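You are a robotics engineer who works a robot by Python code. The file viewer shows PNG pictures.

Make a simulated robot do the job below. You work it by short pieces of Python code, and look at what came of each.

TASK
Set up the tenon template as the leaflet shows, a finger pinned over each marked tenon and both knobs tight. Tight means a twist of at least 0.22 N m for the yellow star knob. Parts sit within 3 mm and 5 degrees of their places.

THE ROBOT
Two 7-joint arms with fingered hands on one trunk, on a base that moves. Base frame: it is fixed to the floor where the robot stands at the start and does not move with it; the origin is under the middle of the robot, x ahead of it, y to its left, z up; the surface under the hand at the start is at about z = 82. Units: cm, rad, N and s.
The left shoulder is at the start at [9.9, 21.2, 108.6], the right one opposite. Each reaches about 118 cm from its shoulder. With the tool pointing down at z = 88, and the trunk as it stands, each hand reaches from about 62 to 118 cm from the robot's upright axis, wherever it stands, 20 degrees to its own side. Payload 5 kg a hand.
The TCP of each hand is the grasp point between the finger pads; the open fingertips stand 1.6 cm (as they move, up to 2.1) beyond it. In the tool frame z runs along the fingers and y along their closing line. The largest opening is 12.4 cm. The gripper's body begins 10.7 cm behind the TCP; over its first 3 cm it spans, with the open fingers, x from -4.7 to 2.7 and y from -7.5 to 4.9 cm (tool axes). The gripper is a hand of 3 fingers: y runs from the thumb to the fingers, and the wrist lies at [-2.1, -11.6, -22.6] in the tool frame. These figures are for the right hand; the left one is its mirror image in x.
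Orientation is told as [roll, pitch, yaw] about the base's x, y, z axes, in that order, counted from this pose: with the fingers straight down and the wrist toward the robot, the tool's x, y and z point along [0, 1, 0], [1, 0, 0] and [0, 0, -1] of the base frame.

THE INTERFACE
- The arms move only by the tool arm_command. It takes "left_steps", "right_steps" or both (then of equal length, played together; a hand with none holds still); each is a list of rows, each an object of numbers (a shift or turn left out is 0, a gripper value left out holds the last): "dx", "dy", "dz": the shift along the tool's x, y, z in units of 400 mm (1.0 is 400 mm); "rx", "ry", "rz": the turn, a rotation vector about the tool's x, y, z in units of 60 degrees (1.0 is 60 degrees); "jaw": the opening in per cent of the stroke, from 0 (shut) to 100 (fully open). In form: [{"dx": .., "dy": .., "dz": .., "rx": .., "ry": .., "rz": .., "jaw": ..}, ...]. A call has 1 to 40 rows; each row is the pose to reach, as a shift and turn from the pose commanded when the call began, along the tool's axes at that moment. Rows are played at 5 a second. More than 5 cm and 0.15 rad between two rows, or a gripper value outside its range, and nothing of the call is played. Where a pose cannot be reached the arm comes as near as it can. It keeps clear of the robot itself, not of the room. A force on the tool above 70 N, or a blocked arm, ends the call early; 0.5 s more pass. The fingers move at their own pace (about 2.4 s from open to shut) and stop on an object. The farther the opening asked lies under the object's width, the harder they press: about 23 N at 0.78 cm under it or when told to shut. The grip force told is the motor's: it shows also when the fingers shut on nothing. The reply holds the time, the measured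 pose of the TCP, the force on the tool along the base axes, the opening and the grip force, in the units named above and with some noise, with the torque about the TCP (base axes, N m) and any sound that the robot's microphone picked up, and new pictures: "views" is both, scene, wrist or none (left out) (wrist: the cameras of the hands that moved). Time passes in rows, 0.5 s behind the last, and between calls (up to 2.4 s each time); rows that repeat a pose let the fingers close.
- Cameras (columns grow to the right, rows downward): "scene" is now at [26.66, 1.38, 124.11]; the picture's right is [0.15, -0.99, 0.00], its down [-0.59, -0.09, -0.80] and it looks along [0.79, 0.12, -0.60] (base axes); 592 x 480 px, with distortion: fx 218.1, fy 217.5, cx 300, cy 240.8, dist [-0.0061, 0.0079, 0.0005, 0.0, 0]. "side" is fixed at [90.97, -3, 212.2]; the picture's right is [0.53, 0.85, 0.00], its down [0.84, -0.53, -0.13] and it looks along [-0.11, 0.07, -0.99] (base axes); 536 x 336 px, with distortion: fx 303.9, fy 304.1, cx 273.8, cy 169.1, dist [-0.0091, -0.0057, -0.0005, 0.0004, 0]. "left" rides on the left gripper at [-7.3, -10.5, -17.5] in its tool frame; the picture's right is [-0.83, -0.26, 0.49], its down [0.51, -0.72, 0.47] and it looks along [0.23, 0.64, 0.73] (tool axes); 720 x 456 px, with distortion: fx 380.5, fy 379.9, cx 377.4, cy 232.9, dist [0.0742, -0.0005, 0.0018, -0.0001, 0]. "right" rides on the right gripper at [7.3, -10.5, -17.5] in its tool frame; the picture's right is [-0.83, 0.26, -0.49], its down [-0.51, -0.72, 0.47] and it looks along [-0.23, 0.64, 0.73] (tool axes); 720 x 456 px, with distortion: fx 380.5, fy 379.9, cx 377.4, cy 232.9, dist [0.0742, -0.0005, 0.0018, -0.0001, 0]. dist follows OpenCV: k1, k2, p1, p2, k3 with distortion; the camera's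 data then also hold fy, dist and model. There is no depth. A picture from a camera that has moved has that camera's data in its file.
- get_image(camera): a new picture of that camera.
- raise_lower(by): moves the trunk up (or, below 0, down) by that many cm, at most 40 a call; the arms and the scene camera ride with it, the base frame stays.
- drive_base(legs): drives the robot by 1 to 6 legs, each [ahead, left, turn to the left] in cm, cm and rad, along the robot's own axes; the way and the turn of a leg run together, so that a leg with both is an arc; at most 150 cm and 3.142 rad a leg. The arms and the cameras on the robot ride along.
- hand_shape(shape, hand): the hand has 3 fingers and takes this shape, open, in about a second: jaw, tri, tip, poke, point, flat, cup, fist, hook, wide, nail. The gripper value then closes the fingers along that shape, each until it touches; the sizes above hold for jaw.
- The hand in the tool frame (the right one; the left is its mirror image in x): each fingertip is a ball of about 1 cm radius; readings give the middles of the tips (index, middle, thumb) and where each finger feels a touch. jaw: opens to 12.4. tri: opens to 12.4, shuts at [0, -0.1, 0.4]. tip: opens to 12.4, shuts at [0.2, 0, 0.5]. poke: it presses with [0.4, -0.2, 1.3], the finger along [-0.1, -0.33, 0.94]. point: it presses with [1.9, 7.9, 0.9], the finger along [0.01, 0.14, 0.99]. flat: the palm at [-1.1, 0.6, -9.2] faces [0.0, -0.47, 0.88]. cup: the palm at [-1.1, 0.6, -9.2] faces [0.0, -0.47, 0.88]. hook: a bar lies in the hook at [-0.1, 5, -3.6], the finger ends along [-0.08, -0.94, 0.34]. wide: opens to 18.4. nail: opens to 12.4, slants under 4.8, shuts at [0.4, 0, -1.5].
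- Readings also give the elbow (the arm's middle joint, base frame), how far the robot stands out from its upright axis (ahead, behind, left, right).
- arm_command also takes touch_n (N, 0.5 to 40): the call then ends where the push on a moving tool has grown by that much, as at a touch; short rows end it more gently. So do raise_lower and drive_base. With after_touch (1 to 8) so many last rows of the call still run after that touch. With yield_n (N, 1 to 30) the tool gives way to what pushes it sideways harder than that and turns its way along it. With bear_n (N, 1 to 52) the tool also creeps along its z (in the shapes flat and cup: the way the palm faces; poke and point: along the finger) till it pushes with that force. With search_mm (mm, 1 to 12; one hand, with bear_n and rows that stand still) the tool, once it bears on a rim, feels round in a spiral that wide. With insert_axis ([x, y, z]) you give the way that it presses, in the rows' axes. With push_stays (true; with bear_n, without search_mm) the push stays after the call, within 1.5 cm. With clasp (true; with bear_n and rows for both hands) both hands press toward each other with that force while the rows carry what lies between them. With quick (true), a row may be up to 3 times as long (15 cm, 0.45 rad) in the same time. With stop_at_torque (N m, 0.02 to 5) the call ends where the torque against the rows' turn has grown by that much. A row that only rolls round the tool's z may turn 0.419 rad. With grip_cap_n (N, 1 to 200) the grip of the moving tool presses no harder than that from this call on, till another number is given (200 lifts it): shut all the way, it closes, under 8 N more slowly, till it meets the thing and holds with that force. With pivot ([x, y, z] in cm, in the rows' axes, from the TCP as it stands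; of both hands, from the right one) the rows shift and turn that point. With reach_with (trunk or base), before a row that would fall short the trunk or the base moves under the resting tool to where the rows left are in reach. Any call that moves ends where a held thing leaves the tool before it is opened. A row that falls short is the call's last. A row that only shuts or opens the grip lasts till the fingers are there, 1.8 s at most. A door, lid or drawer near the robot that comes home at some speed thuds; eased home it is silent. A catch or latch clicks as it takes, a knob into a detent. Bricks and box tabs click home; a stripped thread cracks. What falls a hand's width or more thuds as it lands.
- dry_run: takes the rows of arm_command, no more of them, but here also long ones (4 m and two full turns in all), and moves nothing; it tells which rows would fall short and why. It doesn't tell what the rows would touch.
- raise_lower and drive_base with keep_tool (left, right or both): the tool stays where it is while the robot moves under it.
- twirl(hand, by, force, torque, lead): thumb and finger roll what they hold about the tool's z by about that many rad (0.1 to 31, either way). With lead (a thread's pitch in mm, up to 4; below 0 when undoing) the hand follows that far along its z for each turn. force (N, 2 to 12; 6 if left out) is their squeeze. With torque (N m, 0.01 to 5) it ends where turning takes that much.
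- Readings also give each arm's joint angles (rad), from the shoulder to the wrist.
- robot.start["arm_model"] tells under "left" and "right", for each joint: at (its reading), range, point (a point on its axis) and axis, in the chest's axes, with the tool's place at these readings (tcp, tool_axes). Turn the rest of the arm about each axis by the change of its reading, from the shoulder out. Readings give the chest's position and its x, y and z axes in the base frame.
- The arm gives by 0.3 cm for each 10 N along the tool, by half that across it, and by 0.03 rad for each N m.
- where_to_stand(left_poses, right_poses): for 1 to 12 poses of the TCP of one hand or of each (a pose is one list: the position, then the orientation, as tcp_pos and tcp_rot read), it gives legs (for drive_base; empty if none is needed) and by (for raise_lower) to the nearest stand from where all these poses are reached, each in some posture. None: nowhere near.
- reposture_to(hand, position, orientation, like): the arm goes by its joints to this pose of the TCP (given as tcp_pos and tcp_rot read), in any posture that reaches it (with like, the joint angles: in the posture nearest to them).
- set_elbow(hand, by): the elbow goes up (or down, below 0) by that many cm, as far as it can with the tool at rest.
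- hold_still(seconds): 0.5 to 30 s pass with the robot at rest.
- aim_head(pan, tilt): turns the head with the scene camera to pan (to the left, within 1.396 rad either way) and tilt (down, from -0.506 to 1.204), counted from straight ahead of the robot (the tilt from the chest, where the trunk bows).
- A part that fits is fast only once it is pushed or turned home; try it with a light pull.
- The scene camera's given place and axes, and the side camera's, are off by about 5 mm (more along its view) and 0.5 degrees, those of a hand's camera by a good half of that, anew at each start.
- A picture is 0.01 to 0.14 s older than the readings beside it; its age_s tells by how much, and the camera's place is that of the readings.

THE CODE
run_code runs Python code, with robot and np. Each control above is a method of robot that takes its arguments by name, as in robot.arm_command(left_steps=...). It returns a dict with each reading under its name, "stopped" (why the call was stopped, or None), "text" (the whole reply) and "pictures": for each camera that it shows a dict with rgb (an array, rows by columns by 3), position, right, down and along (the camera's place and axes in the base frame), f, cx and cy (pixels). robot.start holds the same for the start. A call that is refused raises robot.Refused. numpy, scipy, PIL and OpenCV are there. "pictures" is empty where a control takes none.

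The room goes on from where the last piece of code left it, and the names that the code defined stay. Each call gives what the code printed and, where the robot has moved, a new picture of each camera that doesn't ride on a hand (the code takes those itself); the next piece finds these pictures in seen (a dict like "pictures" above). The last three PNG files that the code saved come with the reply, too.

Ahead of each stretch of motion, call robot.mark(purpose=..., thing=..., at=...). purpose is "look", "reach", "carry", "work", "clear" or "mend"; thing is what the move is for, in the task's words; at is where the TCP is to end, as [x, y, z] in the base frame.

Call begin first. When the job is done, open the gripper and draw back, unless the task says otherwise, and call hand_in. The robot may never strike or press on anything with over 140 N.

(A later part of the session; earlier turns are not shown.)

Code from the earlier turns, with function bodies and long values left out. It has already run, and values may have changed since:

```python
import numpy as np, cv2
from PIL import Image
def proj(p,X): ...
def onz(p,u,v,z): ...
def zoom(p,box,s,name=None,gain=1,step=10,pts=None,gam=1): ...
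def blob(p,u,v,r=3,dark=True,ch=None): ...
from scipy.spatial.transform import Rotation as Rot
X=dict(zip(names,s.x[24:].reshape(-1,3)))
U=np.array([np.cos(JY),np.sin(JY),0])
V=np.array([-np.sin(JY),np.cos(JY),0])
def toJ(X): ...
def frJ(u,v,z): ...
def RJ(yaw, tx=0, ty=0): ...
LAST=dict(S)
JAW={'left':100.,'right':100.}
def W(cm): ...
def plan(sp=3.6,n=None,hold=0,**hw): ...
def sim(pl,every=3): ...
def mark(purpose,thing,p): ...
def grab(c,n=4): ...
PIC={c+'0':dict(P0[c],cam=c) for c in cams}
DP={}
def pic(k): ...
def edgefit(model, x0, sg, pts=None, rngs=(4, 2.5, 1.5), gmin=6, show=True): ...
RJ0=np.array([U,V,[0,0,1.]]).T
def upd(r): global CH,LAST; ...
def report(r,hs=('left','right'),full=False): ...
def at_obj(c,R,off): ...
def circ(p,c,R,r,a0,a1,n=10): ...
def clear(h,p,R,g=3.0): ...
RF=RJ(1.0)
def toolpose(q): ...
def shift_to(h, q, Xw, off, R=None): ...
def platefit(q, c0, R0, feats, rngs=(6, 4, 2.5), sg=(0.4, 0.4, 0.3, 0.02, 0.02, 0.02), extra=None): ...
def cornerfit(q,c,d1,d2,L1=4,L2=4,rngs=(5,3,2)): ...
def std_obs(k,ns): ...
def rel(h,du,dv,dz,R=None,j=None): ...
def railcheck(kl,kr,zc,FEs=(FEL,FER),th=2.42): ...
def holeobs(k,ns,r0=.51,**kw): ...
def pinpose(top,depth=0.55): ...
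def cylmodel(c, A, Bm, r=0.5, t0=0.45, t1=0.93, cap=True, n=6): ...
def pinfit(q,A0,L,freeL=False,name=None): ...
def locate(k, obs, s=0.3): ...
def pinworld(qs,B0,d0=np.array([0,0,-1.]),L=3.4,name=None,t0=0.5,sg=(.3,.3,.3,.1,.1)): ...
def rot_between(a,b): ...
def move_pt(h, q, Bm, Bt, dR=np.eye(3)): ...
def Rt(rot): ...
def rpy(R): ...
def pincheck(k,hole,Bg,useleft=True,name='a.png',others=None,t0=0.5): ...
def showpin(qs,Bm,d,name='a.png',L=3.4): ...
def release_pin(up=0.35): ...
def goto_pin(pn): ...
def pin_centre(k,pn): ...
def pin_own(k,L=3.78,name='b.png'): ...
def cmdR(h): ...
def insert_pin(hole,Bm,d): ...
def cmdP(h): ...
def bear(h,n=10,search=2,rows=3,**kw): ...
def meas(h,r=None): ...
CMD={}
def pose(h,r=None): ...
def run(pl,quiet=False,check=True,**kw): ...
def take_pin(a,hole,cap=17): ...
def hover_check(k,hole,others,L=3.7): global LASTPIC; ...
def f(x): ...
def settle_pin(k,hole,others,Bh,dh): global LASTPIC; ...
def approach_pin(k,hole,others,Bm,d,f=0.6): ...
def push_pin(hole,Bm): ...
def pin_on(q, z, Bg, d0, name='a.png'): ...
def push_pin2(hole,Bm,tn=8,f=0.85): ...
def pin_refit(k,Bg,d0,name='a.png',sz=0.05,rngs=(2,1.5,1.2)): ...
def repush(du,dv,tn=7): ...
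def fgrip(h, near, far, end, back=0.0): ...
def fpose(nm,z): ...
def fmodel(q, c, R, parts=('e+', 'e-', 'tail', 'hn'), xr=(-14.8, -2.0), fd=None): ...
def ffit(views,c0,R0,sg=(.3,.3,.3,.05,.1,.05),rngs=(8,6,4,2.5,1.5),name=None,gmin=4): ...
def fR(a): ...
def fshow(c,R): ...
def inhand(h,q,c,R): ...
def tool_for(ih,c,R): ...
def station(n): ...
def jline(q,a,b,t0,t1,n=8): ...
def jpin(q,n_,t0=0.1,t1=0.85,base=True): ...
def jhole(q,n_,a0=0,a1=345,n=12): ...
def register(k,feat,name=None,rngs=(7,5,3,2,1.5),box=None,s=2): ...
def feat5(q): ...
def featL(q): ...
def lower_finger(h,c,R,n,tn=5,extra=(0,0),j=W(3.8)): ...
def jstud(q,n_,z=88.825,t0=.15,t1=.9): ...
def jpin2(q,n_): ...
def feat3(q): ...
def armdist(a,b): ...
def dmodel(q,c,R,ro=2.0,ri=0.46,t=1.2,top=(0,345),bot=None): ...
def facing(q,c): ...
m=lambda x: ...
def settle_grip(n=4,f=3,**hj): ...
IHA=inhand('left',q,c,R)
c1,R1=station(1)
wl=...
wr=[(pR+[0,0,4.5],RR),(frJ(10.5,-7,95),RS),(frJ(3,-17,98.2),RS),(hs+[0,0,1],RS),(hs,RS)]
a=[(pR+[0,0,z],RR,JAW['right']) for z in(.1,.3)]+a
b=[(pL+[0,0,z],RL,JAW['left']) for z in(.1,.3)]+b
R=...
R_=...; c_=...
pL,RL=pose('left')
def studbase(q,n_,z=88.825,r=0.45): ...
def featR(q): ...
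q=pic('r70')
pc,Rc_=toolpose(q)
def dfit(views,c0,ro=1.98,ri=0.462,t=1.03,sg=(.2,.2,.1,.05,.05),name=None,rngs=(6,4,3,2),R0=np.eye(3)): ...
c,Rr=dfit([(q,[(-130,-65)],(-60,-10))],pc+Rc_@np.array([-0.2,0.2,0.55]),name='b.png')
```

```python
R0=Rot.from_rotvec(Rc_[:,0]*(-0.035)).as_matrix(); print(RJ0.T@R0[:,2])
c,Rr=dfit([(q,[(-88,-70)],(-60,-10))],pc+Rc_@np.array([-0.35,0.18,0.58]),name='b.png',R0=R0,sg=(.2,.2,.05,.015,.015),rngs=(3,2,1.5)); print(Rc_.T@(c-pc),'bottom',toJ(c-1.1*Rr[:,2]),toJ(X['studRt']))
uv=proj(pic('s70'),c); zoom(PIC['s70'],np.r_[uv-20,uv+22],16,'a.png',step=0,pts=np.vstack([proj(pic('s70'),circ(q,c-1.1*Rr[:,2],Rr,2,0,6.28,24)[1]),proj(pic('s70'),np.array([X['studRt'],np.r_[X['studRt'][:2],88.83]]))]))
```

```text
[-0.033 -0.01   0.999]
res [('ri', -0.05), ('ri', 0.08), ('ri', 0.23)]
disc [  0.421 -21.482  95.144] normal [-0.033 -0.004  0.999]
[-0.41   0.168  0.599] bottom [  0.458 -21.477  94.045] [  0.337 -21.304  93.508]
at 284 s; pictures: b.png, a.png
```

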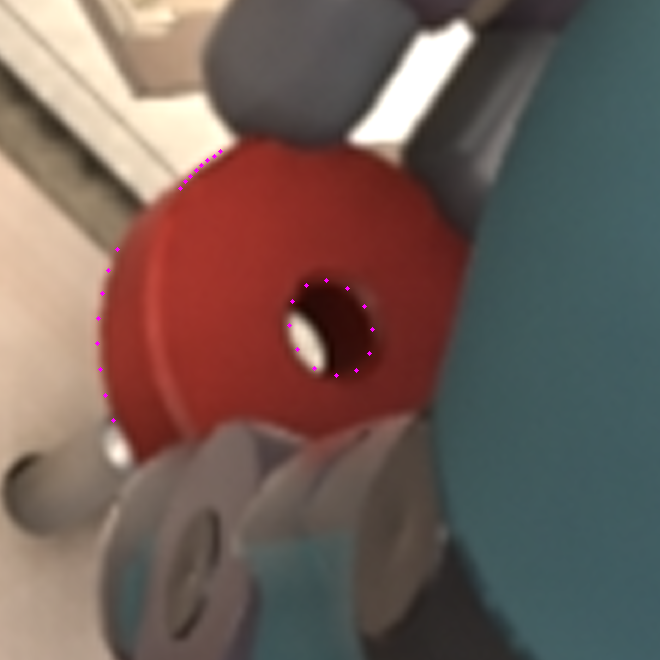

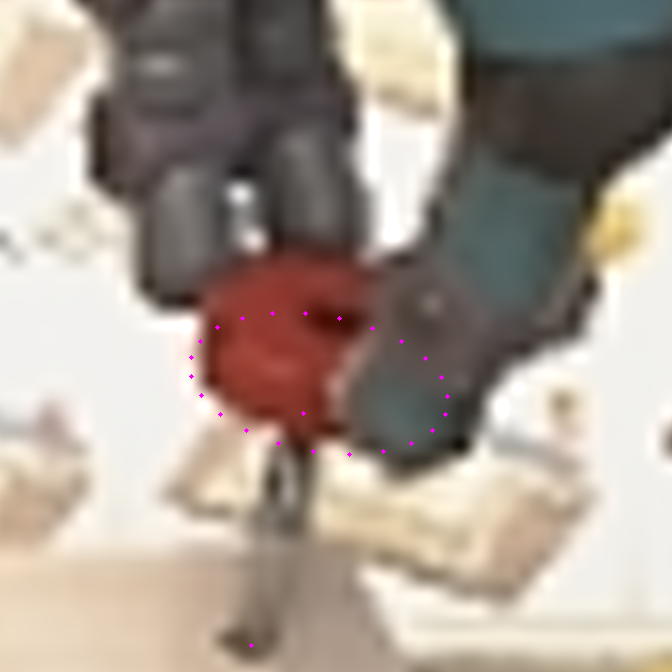

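```python
def lower_disc(h,bot,stud,zend,tn=4,extra=(0,0),step=0.55):
    need=toJ(X[stud])-toJ(bot)+np.r_[extra,0]; gap=bot[2]-X[stud][2]; pz=meas(h)[0][2]; tot=X[stud][2]-zend
    hs=[gap*.6,gap*.3,0.03,-0.15,-0.4]+list(-np.arange(0.4+step,tot-0.2,step))+[-tot+0.1,-tot-0.1,-tot-0.25,-tot-0.35,-tot-0.35]
    run({h:[rel(h,need[0],need[1],hh-gap,j=JAW[h]) for hh in hs]},touch_n=tn); dep=-(gap+meas(h)[0][2]-pz); print('gap %.2f need'%gap,need[:2],'depth %.2f of %.2f'%(dep,tot)); return dep
mark('carry','red spacer',pose('right')[0]-[0,0,5.2])
dep=lower_disc('right',c-1.1*Rr[:,2],'studRt',88.825)
PIC['r71']=grab('right'); zoom(PIC['r71'],(260,220,480,400),4,'a.png',step=0,gain=1.3)
```

```text
STOPPED: stopped in row 17 (right hand): the force on the tool changed by as much as was asked; the commanded pose now lies on the row's line, as far along as the tool got
right J [  0.07 -20.96  90.67] yaw,tx,ty [0.301 0.002 0.001] F [-0.5, 1.1, 1.3] T [0.0, 0.07, -0.01] gap 3.08 grip 9.9
   q [2.046, 0.829, -1.288, 1.969, 1.134, -1.262, 0.702] elbJ [-38. -60. 105.] tips [[0.75, 2.39, 0.54], [-1.46, 2.67, 0.4], [-0.04, -2.6, 0.33]] touch [[0.44, 1.8, 0.6], [-1.1, 2.01, 0.56], [-0.02, -1.79, 0.56]]
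t 287.7
gap 0.54 need [-0.121  0.173] depth 4.53 of 4.68
at 288 s; pictures: scene, side, a.png
```

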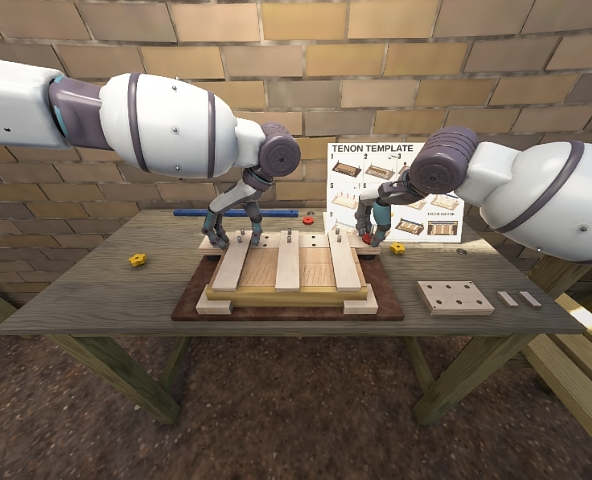

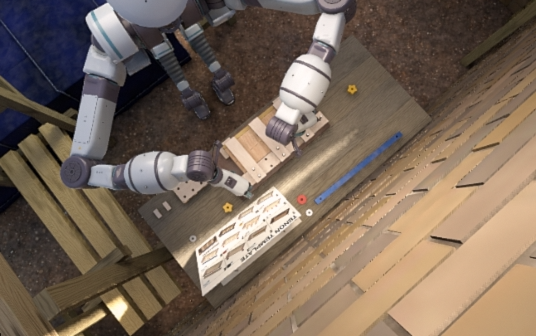

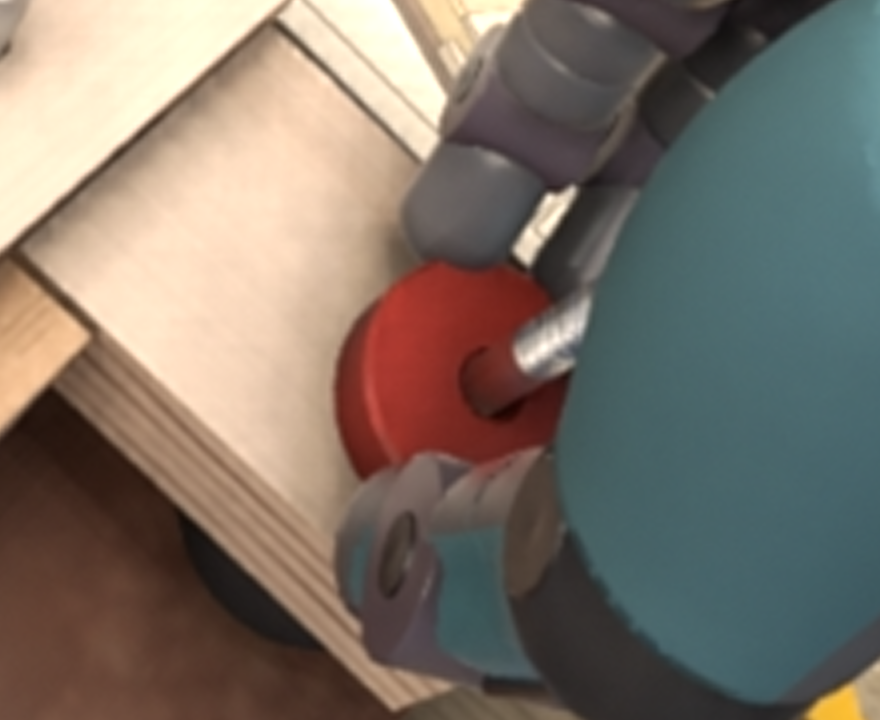

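```python
pR,RR=pose('right'); mark('clear','red spacer',frJ(-3,-24,98))
run({'right':[(pR+[0,0,0.05],RR,W(5.0))]*2},quiet=True); print(LAST['right_fingertips'],LAST['right_contact_force'],LAST['left_fingertips'],LAST['left_touch'])
pL,RL=pose('left'); pR,RR=pose('right')
RF=RJ(0.0); gF=at_obj(X['redF'],RF,[0.3,0.1,0]); gF[2]=86.8
wl=[(pL+[0,0,3.0],RL),(frJ(1,11.5,97),RJ(1.35)),(frJ(13,3,96),RJ(0.45),W(5.3)),(gF+[0,0,3.5]+V*.7-U*.7,RJ(0.05)),(gF,RF)]
wr=[(pR+[0,0,4.5],RR),(frJ(-3,-24,98.5),RJ(0.2),W(4.0))]
b=plan(sp=3.6,left=wl,hold=1)['left']; a=plan(sp=2.5,right=wr)['right']; a+=[a[-1]]*(len(b)-len(a))
print(len(b),armdist(a,b)); print([clear('left',p,R,3.7)[3][0][0] for p,R,j in b],clear('left',gF,RF,3.7))
PL={'right':a,'left':b}; sim({'left':b})
```

```text
Traceback (most recent call last):
  File "code150", line 3, in <module>
    run({'right':[(pR+[0,0,0.05],RR,W(5.0))]*2},quiet=True); print(LAST['right_fingertips'],LAST['right_contact_force'],LAST['left_fingertips'],LAST['left_touch'])
                                                                                                                                                ~~~~^^^^^^^^^^^^^^
KeyError: 'left_touch'
at 289 s; pictures: scene, side
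```

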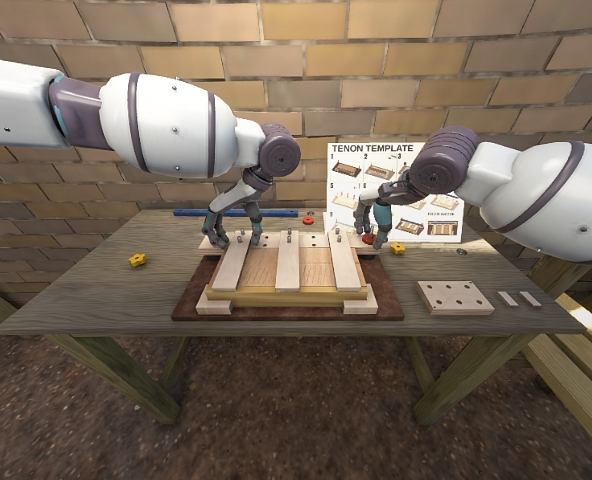

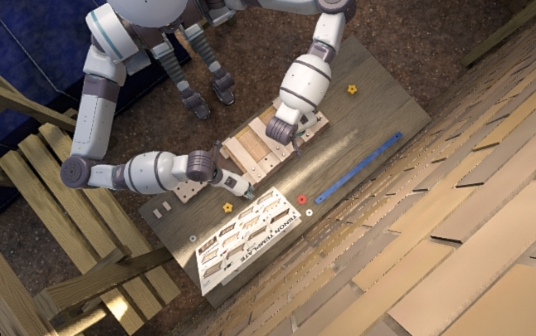

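```python
print(LAST['right_fingertips'],LAST['right_contact_force'],LAST['left_fingertips'],LAST.get('right_touch'))
pL,RL=pose('left'); pR,RR=pose('right')
RF=RJ(0.0); gF=at_obj(X['redF'],RF,[0.3,0.1,0]); gF[2]=86.8
wl=[(pL+[0,0,3.0],RL),(frJ(1,11.5,97),RJ(1.35)),(frJ(13,3,96),RJ(0.45),W(5.3)),(gF+[0,0,3.5]+V*.7-U*.7,RJ(0.05)),(gF,RF)]
wr=[(pR+[0,0,4.5],RR),(frJ(-3,-24,98.5),RJ(0.2),W(4.0))]
b=plan(sp=3.6,left=wl,hold=1)['left']; a=plan(sp=2.5,right=wr)['right']; a+=[a[-1]]*(len(b)-len(a))
print(len(b),armdist(a,b)); print([clear('left',p,R,3.7)[3][0][0] for p,R,j in b],clear('left',gF,RF,3.7))
PL={'right':a,'left':b}; sim({'left':b})
```

```text
[[0.72, 3.45, 0.47], [-1.54, 3.51, 0.53], [0.0, -3.6, 0.33]] [0.3, 0.0, -0.5] [[-0.92, 3.98, 0.55], [1.59, 4.04, 0.55], [0.01, -4.08, 0.42]] None
19 [13.1, 13.3, 12.9, 12.0, 12.3, 12.8, 13.4, 13.9, 13.7, 13.0, 12.3, 11.5, 10.3, 9.4, 9.1, 8.6, 8.4, 8.4, 8.4]
[17.8, 18.4, 19.1, 19.2, 18.5, 17.8, 17.3, 16.8, 16.4, 15.2, 13.5, 11.5, 8.4, 5.5, 3.4, 2.7, 2.4, 2.4, 2.4] ('wall', [(3.4, 'mpip'), (4.8, 'ipip')], 'leaf', [(2.4, 'mcp1'), (2.9, 'ipip')])
left 0 [-1. 13. 91.] e0.000 [ 2.63  0.67 -2.03  1.84  1.67 -1.93  2.74] elb [-21.  41. 124.] wr [ -2.   2. 114.]
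left 3 [ 1. 12. 97.] e0.000 [ 2.72  0.65 -2.03  1.85  1.6  -1.91  2.57] elb [-22.  40. 128.] wr [ -4.   1. 119.]
left 6 [ 5.  9. 97.] e0.000 [ 2.71  0.63 -2.02  1.82  1.43 -1.76  2.22] elb [-22.  39. 127.] wr [ -3.  -0. 119.]
left 9 [10.  5. 96.] e0.000 [ 2.66  0.62 -1.99  1.75  1.29 -1.55  1.86] elb [-21.  39. 126.] wr [ -0.   0. 119.]
left 12 [16. -1. 94.] e0.000 [ 2.58  0.56 -1.95  1.6   1.23 -1.3   1.5 ] elb [-19.  36. 123.] wr [  4.  -1. 117.]
left 15 [20. -5. 89.] e0.000 [ 2.46  0.49 -1.93  1.47  1.2  -1.11  1.28] elb [-16.  32. 119.] wr [  9.  -3. 111.]
left 18 [20. -6. 87.] e0.000 [ 2.43  0.49 -1.93  1.46  1.18 -1.09  1.27] elb [-16.  32. 118.] wr [  9.  -3. 109.]
at 289 s; pictures: none, as the robot has not moved
```

```python
mark('reach','red spacer',np.r_[gF[:2],83.5]); run(PL)
PIC['l72']=grab('left'); PIC['r72']=grab('right'); PIC['s72']=grab('scene',8); PIC['d72']=grab('side',8)
zoom(PIC['l72'],(0,0,720,456),1.6,'a.png',step=0,gain=1.1)
q=pic('l72'); cF,_=dfit([(q,[(65,130),(140,200)],(-10,60))],X['redF'],name='b.png',sg=(.3,.3,.03,.003,.003))
```

```text
right J [ -2.9  -24.01  98.46] yaw,tx,ty [0.202 0.003 0.004] F [-0.9, -0.4, -0.7] T [0.0, 0.01, 0.0] gap 3.87 grip 0.1
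   q [2.143, 0.887, -1.229, 2.025, 1.222, -1.389, 0.777] elbJ [-40. -62. 108.] tips [[0.77, 3.0, 0.48], [-1.62, 2.95, 0.51], [-0.01, -3.17, 0.36]] touch None
left J [20.38 -5.6  86.65] yaw,tx,ty [-0.001  0.002  0.001] F [0.0, 0.0, -0.2] T [-0.02, 0.01, 0.02] gap 5.27 grip 0.1
   q [2.438, 0.487, -1.939, 1.456, 1.185, -1.082, 1.274] elbJ [-16.  32. 118.] tips [[-0.86, 3.56, 0.5], [1.61, 3.65, 0.48], [0.1, -3.69, 0.33]] touch None
t 293.3
res [('le', 0.29), ('le', -0.07), ('le', 0.1), ('le', -0.08)]
disc [20.786 -5.391 83.179] normal [ 0. -0.  1.]
at 293 s; pictures: scene, side, a.png, b.png
```

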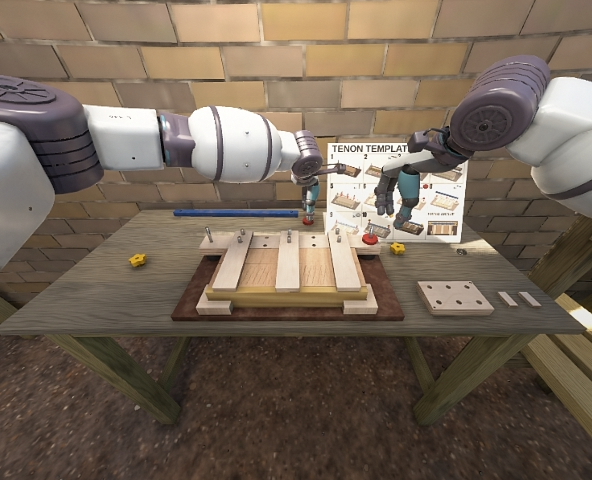

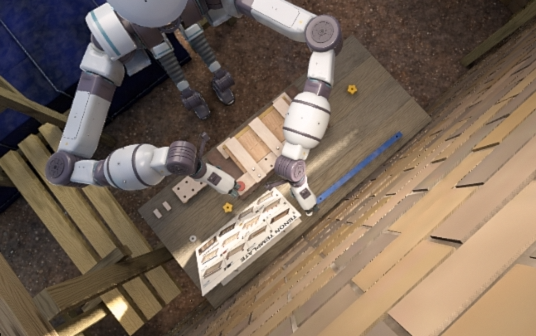

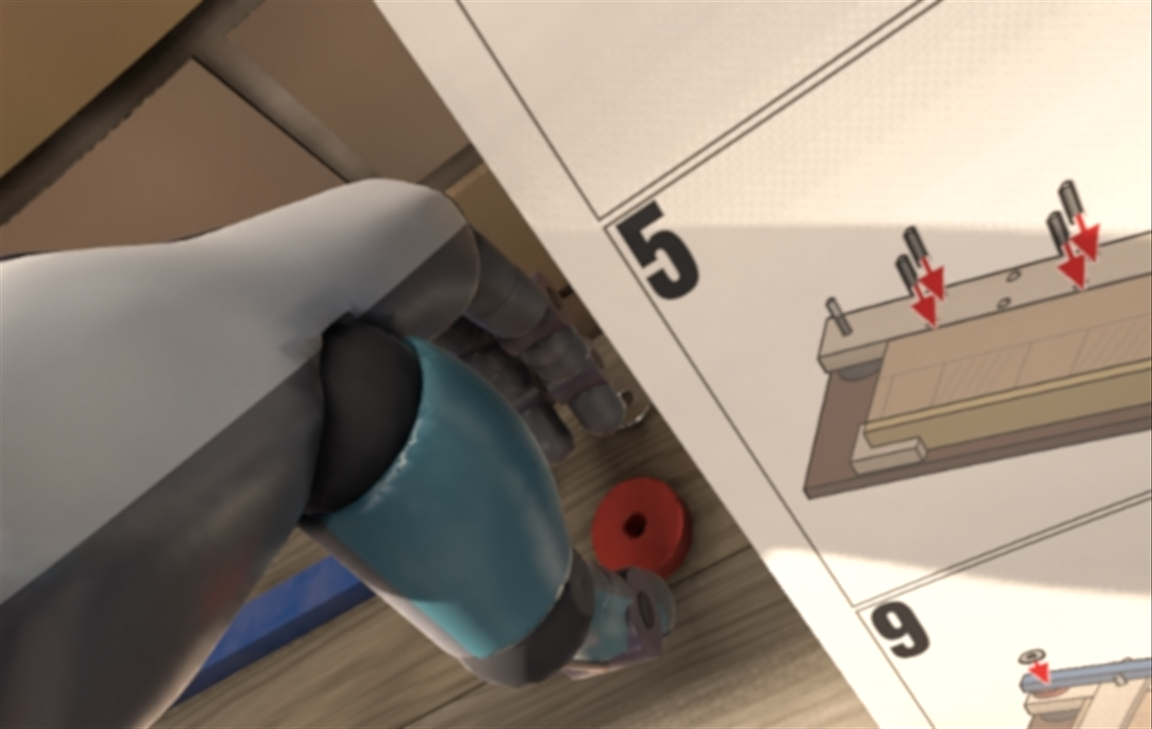

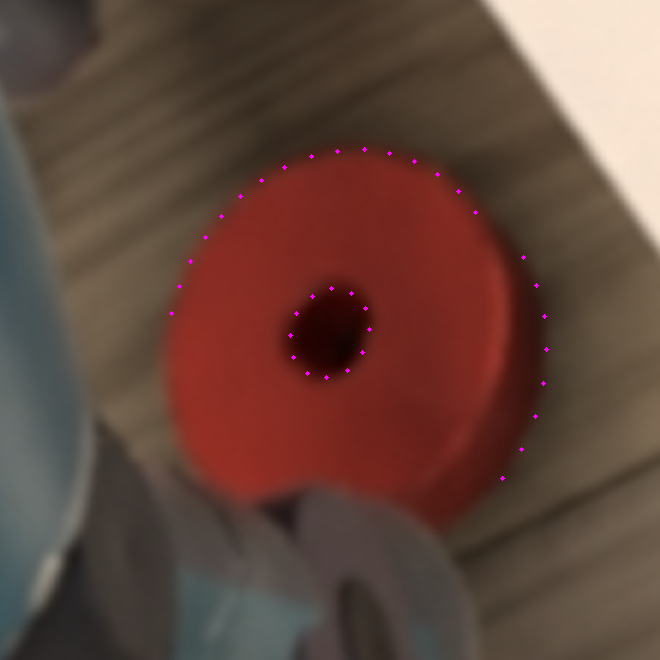

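```python
plf=shift_to('left',pic('l72'),cF,[0.33,0.08,0.5]); p1,R1=pose('left'); tl=np.r_[plf[0][:2],83.72]; print(toJ(tl))
run({'left':[(p1+(tl-p1)*s,R1,W(5.3)) for s in (0.1,0.35,0.65,0.88,0.98,1)]},touch_n=6,quiet=True)
settle_grip(left=W(2.6))
PIC['l73']=grab('left'); zoom(PIC['l73'],(280,220,500,400),3.5,'a.png',step=0,gain=1.4)
```

```text
[20.678 -5.497 83.72 ]
left J [20.63 -5.6  83.61] yaw,tx,ty [ 0.     0.001 -0.004] F [0.61, 0.26, 2.52] T [0.0, 0.0, -0.01] gap 3.27 grip 21.3
   q [2.412, 0.483, -1.96, 1.45, 1.155, -1.049, 1.3] elbJ [-15.  32. 117.] tips [[-0.93, 2.38, 0.51], [1.58, 2.36, 0.45], [0.02, -2.56, 0.32]] touch [[-0.74, 1.77, 0.52], [1.45, 1.75, 0.46], [0.28, -1.91, 0.47]]
t 297.1
at 297 s; pictures: scene, side, a.png
```

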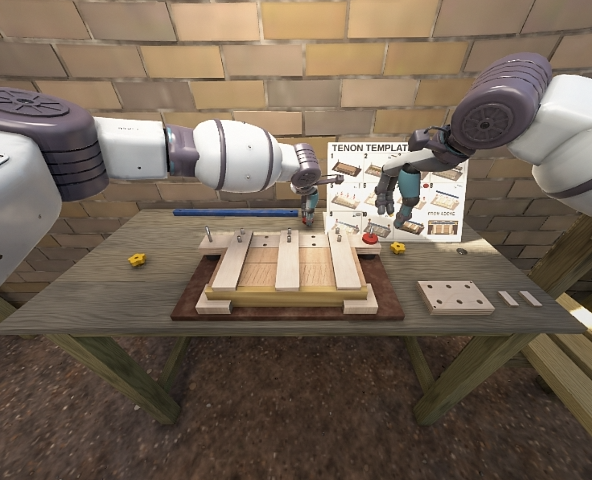

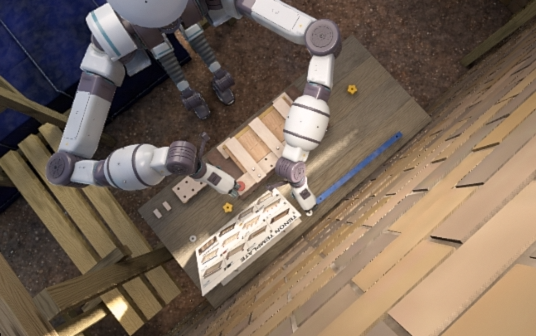

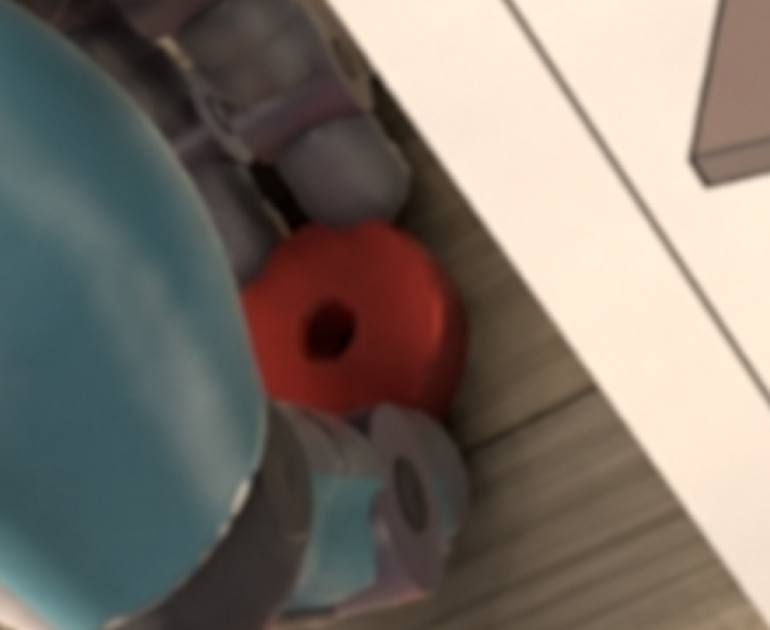

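```python
pL,RL=pose('left'); RS=RJ(-0.1); hs=at_obj(X['studLt']+[0,0,1.15+0.6],RS,[0.33,0.0,0.5])
wl=[(pL+[0,0,4]-U*.6+V*.8,RL),(frJ(12,8,96),RS),(frJ(2.5,19,98),RS),(hs+[0,0,1],RS),(hs,RS)]
b=[(pL+[0,0,z],RL,JAW['left']) for z in(.1,.3)]+plan(sp=3.5,left=wl,hold=2)['left']
print([clear('left',p,R,3)[3][0][0] for p,R,j in b[:8]])
mark('carry','red spacer',hs-[0,0,5.2]); run({'left':b})
PIC['l74']=grab('left'); PIC['s74']=grab('scene',8)
def featLs(q): return [jhole(q,'h2n'),jhole(q,'h2f'),jhole(q,'h4n')]+jpin2(q,'h1n')+jpin2(q,'h1f')+[studbase(q,'studLt')]
register('l74',featLs,'a.png')
q=pic('l74'); pc,Rc_=toolpose(q); print('e',RJ0.T@(pc-pose('left')[0]),toJ(pc))
t=np.array(LAST['left_touch']); zc=t[:,2].mean()
c,Rr=dfit([(q,[(70,88),(150,165)],(10,60))],pc+Rc_@np.array([0.33,0.0,zc]),name='b.png',sg=(.2,.2,.06,.02,.02),rngs=(5,3,2,1.5)); print(Rc_.T@(c-pc),'bottom',toJ(c-1.1*Rr[:,2]),toJ(X['studLt']))
```

```text
[2.5, 2.5, 2.6, 2.8, 3.6, 5.5, 7.8, 10.4]
STOPPED: stopped in row 12 (left hand): the held thing left the tool; the commanded pose is now the measured one
left J [11.46  8.67 96.08] yaw,tx,ty [-0.103  0.001  0.008] F [0.3, -0.9, 0.5] T [0.01, 0.05, 0.02] gap 2.35 grip 0.0
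   q [2.608, 0.866, -1.911, 1.82, 1.253, -1.141, 1.089] elbJ [-25.  49. 122.] tips [[-0.86, 2.25, 0.48], [1.61, 2.24, 0.43], [0.02, -2.37, 0.43]] touch None
   {'heard': 'thud'}
t 300.0
res [('le', 0.47), ('le', -0.33), ('le', -0.0), ('le', -1.04), ('le', 0.38), ('le', -0.28), ('le', -0.81), ('le', 0.86), ('le', -0.16), ('le', 0.11)]
l74 [0. 0. 0.] [0. 0. 0.]
e [ 0.272 -0.229 -0.247] [11.588  8.551 95.944]
Traceback (most recent call last):
  File "code154", line 11, in <module>
    t=np.array(LAST['left_touch']); zc=t[:,2].mean()
               ~~~~^^^^^^^^^^^^^^
KeyError: 'left_touch'
at 300 s; pictures: scene, side, a.png
```

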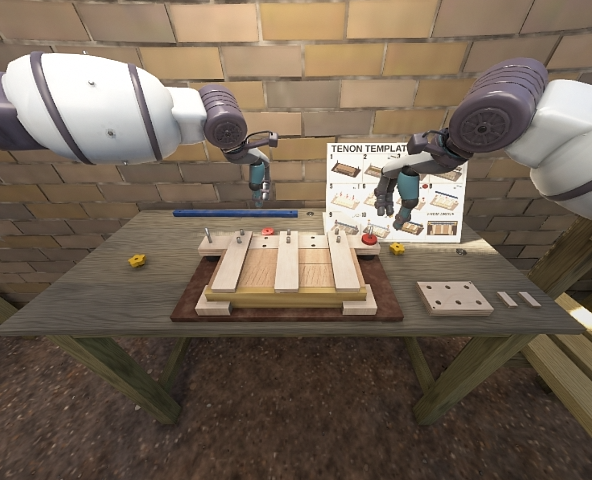

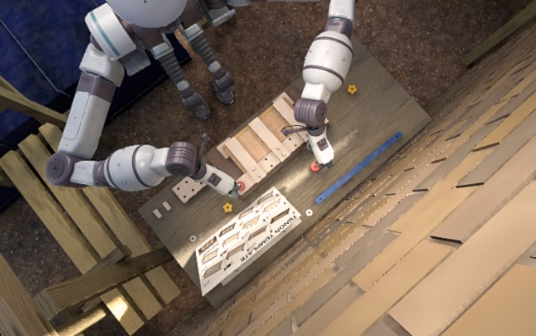

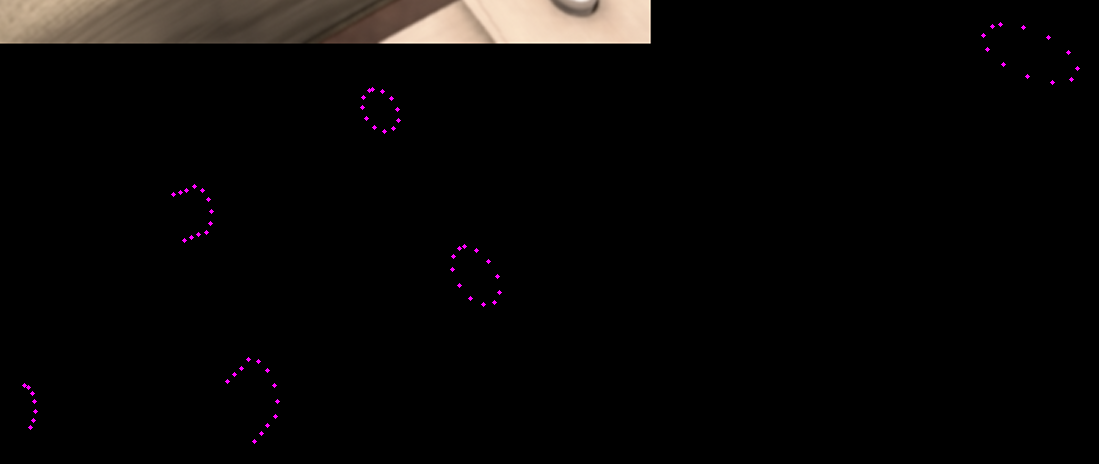

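```python
DP.pop('l74',None); PIC['d74']=grab('side',8)
zoom(PIC['l74'],(160,180,560,456),2.6,'a.png',step=20,gain=1.2)
qs=pic('s74'); qd=pic('d74')
a=blob(qs,267.5,230.5,r=2.5,ch=0); b=blob(qd,314.5,167,r=2.5,ch=0); print(a,b)
c0=onz(qd,b,83.2) if True else None; print(toJ(c0),toJ(onz(qs,a,83.2)))
Image.fromarray(np.hstack([zoom(qs,(245,210,295,250),12,None,step=0,pts=[a]),zoom(qd,(290,147,340,187),12,None,step=0,pts=[b])])).save('b.png')
```

```text
(np.float64(266.97874695594425), np.float64(229.802302413106)) (np.float64(316.8548278404541), np.float64(164.7534348663712))
Traceback (most recent call last):
  File "code155", line 6, in <module>
    c0=onz(qd,b,83.2) if True else None; print(toJ(c0),toJ(onz(qs,a,83.2)))
       ~~~^^^^^^^^^^^
TypeError: onz() missing 1 required positional argument: 'z'
at 300 s; pictures: a.png
```

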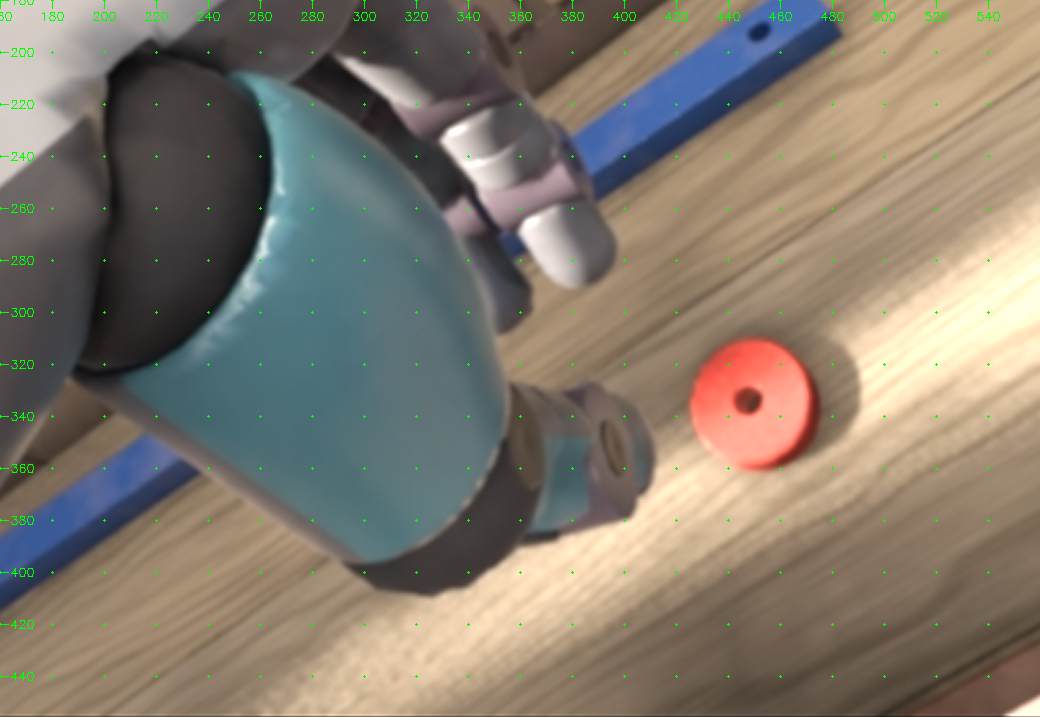

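```python
q=pic('l74'); c0=onz(q,447.5,334,83.18); print(toJ(c0))
cF,Rr=dfit([(q,[(65,180),(180,295)],(-45,45))],c0,name='b.png',sg=(.3,.3,.03,.05,.05))
X['redF']=cF.copy()
mark('mend','red spacer',np.r_[cF[:2],83.5])
upd(robot.hand_shape(shape='nail',hand='left')); JAW['left']=100; CMD.pop('left',None); report(LAST,['left'])
RF=RJ(-0.1); gF=at_obj(cF,RF,[-0.3,0,0]); gF[2]=86.0
run(plan(n=9,left=[(gF+[0,0,4]+V*.4,RF,W(5.0)),(gF,RF,W(4.8))],hold=2))
PIC['l75']=grab('left'); zoom(PIC['l75'],(280,200,500,420),4,'a.png',step=0,gain=1.1)
```

```text
Traceback (most recent call last):
  File "code156", line 2, in <module>
    q=pic('l74'); c0=onz(q,447.5,334,83.18); print(toJ(c0))
                     ~~~^^^^^^^^^^^^^^^^^^^
  File "code2", line 33, in onz
    r=ray(p,u,v); o=np.array(p['position'],float)
TypeError: 'numpy.ndarray' object is not callable
at 300 s; pictures: none, as the robot has not moved
```

```python
import linecache,re
src=''.join(linecache.getlines('code2')); m_=re.search(r'def ray\(.*?(?=\ndef )',src,re.S); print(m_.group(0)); exec(m_.group(0))
# any other helper overwritten?
bad=set()
for i in range(1,160):
    for l in linecache.getlines('code%d'%i):
        mm=re.match(r'def (\w+)\(',l)
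        if mm and not callable(globals().get(mm.group(1))): bad.add((mm.group(1),i))
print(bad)
q=pic('l74'); c0=onz(q,447.5,334,83.18); print(toJ(c0))
cF,Rr=dfit([(q,[(65,180),(180,295)],(-45,45))],c0,name='b.png',sg=(.3,.3,.03,.05,.05))
```

```text
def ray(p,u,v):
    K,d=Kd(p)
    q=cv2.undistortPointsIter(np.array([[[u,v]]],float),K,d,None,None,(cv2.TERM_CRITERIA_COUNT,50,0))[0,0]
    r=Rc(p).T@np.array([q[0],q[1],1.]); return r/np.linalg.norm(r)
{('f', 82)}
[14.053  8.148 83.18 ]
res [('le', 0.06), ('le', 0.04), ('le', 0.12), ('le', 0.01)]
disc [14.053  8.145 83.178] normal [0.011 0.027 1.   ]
at 300 s; pictures: b.png
```

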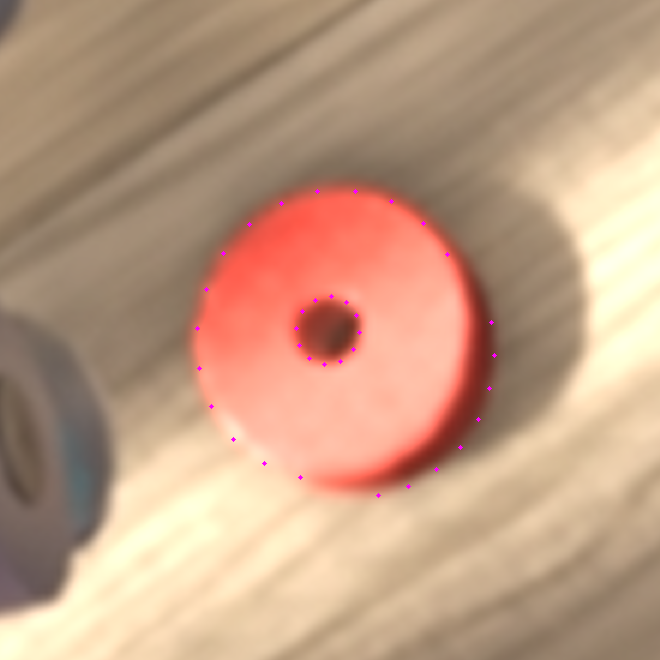

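```python
X['redF']=cF.copy()
mark('mend','red spacer',np.r_[cF[:2],83.5])
upd(robot.hand_shape(shape='nail',hand='left')); JAW['left']=100; CMD.pop('left',None); report(LAST,['left'])
RF=RJ(-0.1); gF=at_obj(cF,RF,[-0.3,0,0]); gF[2]=86.0
run(plan(n=9,left=[(gF+[0,0,4]+V*.4,RF,W(5.0)),(gF,RF,W(4.8))],hold=2))
PIC['l75']=grab('left'); zoom(PIC['l75'],(280,200,500,420),4,'a.png',step=0,gain=1.1)
```

```text
left J [11.3   8.81 96.35] yaw,tx,ty [-0.1   -0.006  0.002] F [-0.1, -0.7, -0.2] T [0.02, -0.03, -0.02] gap 11.61 grip 0.0
   q [2.608, 0.864, -1.909, 1.819, 1.251, -1.141, 1.093] elbJ [-26.  49. 122.] tips [[-0.08, 6.82, 0.4], [1.21, -0.42, -5.16], [0.03, -7.08, 0.36]] touch None
t 300.9
left J [14.14  8.56 85.85] yaw,tx,ty [-0.1   -0.004  0.002] F [0.19, -0.34, 0.02] T [0.0, -0.03, 0.0] gap 4.86 grip 0.0
   q [2.487, 0.822, -1.974, 1.759, 1.126, -1.016, 1.159] elbJ [-23.  47. 117.] tips [[-0.3, 3.43, -1.52], [1.23, -0.4, -5.65], [-0.13, -3.49, -1.58]] touch None
t 304.9
at 305 s; pictures: scene, side, a.png
```

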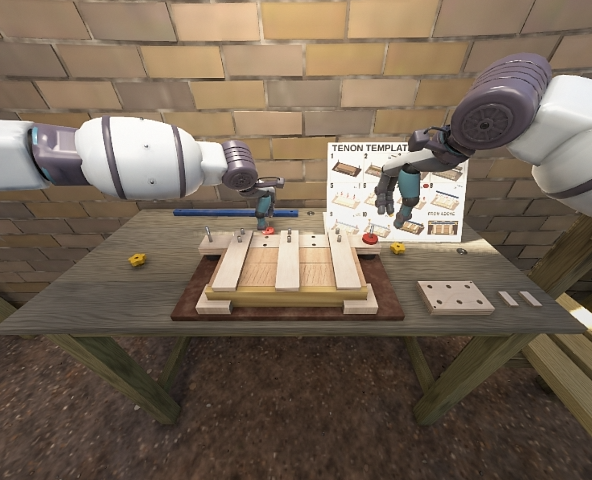

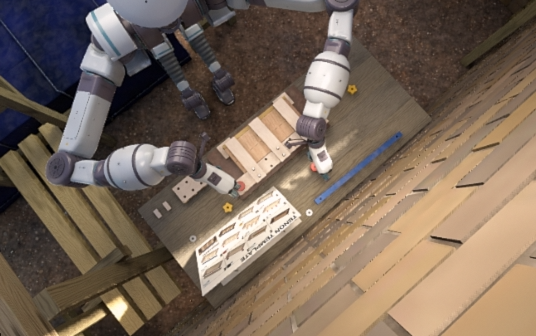

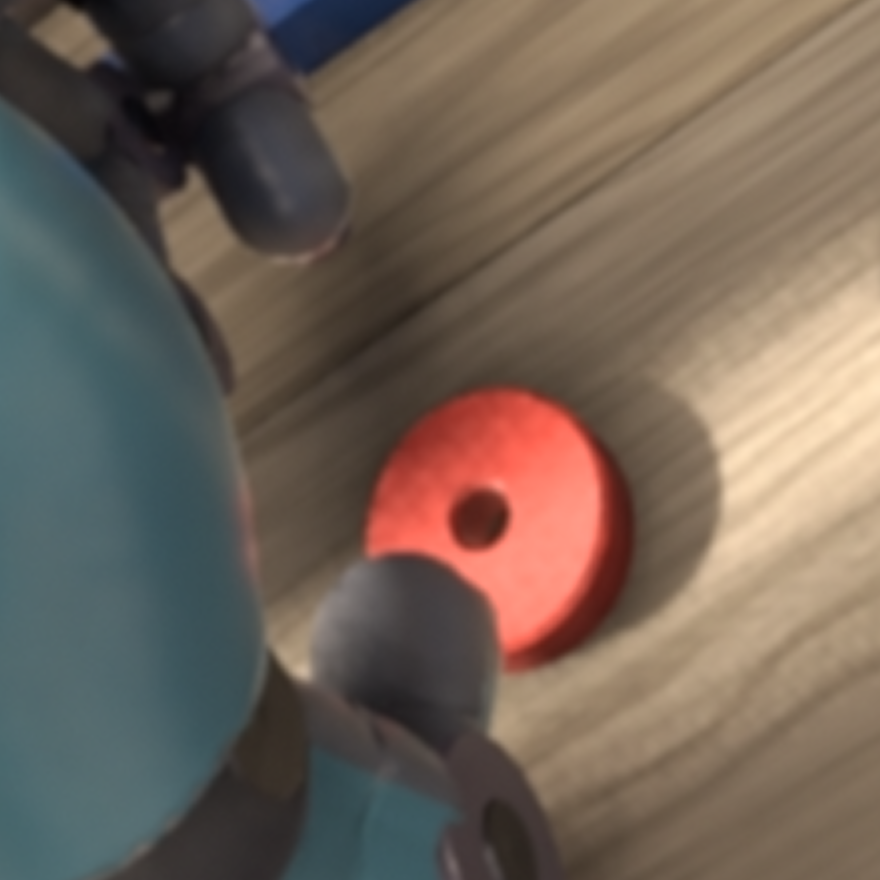

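```python
q=pic('l75'); cF,_=dfit([(q,[(65,180),(180,230)],(5,60))],cF,sg=(.3,.3,.02,.003,.003))
plf=shift_to('left',q,cF,[-0.25,-0.02,-1.6]); p1,R1=pose('left'); tl=np.r_[plf[0][:2],81.95]; print(toJ(tl))
run({'left':[(p1+(tl-p1)*s,R1,W(4.8)) for s in (0.1,0.33,0.6,0.82,0.95,1)]},touch_n=5)
r=upd(robot.arm_command(left_steps=[{}]*5,bear_n=3)); CMD.pop('left',None); report(dict(LAST,**r),['left'])
PIC['l76']=grab('left'); zoom(PIC['l76'],(280,200,500,420),4,'a.png',step=0,gain=1.1)
```

```text
res [('le', -0.04), ('le', 0.04), ('le', 0.12), ('le', -0.2)]
disc [13.752  8.384 83.181] normal [-0.     0.001  1.   ]
[13.917  8.679 81.95 ]
left J [13.99  8.74 81.72] yaw,tx,ty [-0.1   -0.004  0.002] F [0.4, -0.8, -0.4] T [0.0, 0.01, 0.02] gap 4.84 grip 0.1
   q [2.419, 0.824, -1.984, 1.758, 1.052, -0.979, 1.203] elbJ [-22.  46. 116.] tips [[-0.3, 3.43, -1.52], [1.23, -0.4, -5.65], [-0.13, -3.49, -1.58]] touch None
t 307.2
left J [14.03  8.69 81.41] yaw,tx,ty [-0.099 -0.008  0.003] F [0.18, 0.2, 1.45] T [0.02, -0.08, -0.03] gap 4.83 grip 0.1
   q [2.414, 0.824, -1.983, 1.758, 1.044, -0.976, 1.206] elbJ [-22.  47. 115.] tips [[-0.3, 3.43, -1.52], [1.23, -0.4, -5.65], [-0.13, -3.49, -1.58]] touch [[-0.8, 2.87, -0.45], None, None]
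t 308.3
at 308 s; pictures: scene, side, a.png
```

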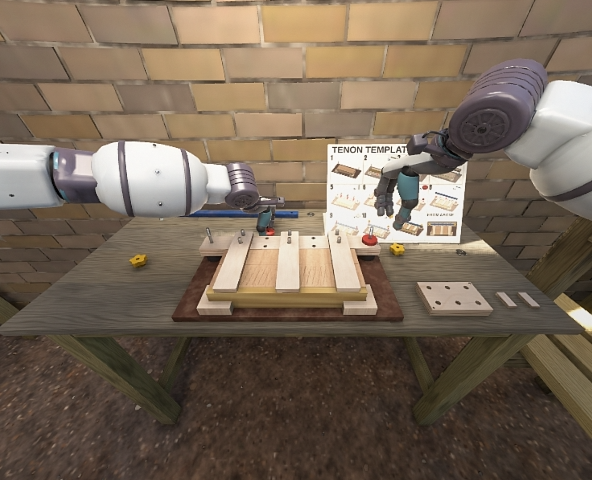

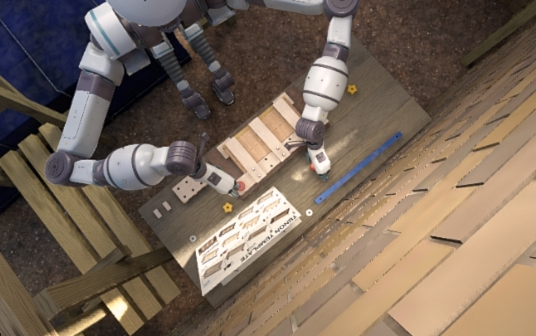

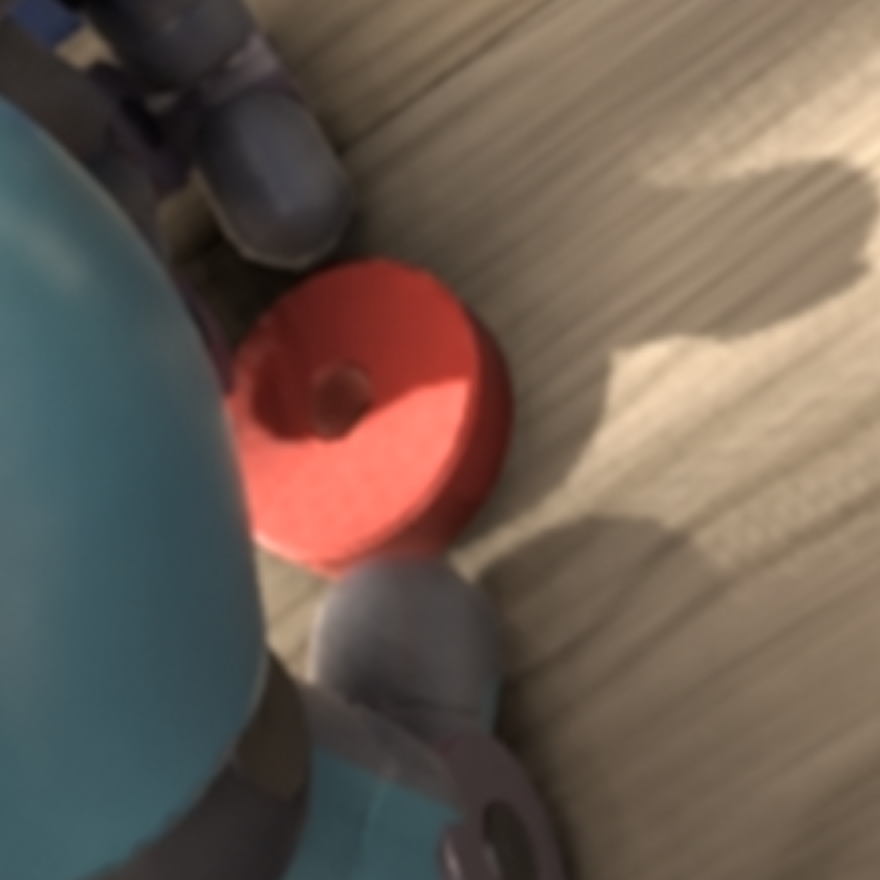

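```python
r=upd(robot.arm_command(left_steps=[{'jaw':0}]*2,bear_n=3,grip_cap_n=5)); CMD.pop('left',None); JAW['left']=0.; report(dict(LAST,**r),['left'])
PIC['l77']=grab('left'); zoom(PIC['l77'],(280,200,500,420),4,'a.png',step=0,gain=1.1)
q=pic('l77'); pc,Rc_=toolpose(q); c,Rr=dfit([(q,[(65,90),(150,230)],(15,60))],cF,sg=(.3,.3,.1,.05,.05),name='b.png'); print(Rc_.T@(c-pc))
```

```text
left J [14.01  8.74 81.37] yaw,tx,ty [-0.1   -0.004  0.003] F [0.03, 0.28, 2.39] T [0.02, -0.08, 0.01] gap 3.45 grip 5.4
   q [2.414, 0.824, -1.983, 1.756, 1.045, -0.977, 1.206] elbJ [-22.  47. 115.] tips [[-0.47, 2.55, -1.48], [1.19, -0.46, -6.39], [-0.39, -2.88, -1.69]] touch [[-0.58, 2.02, -1.09], None, [-0.48, -1.98, -1.6]]
t 309.8
res [('le', -0.28), ('le', 0.23), ('le', -0.33), ('le', 0.11)]
disc [13.924  8.22  83.223] normal [0.003 0.038 0.999]
[-0.382  0.049 -1.768]
at 310 s; pictures: scene, side, a.png, b.png
```

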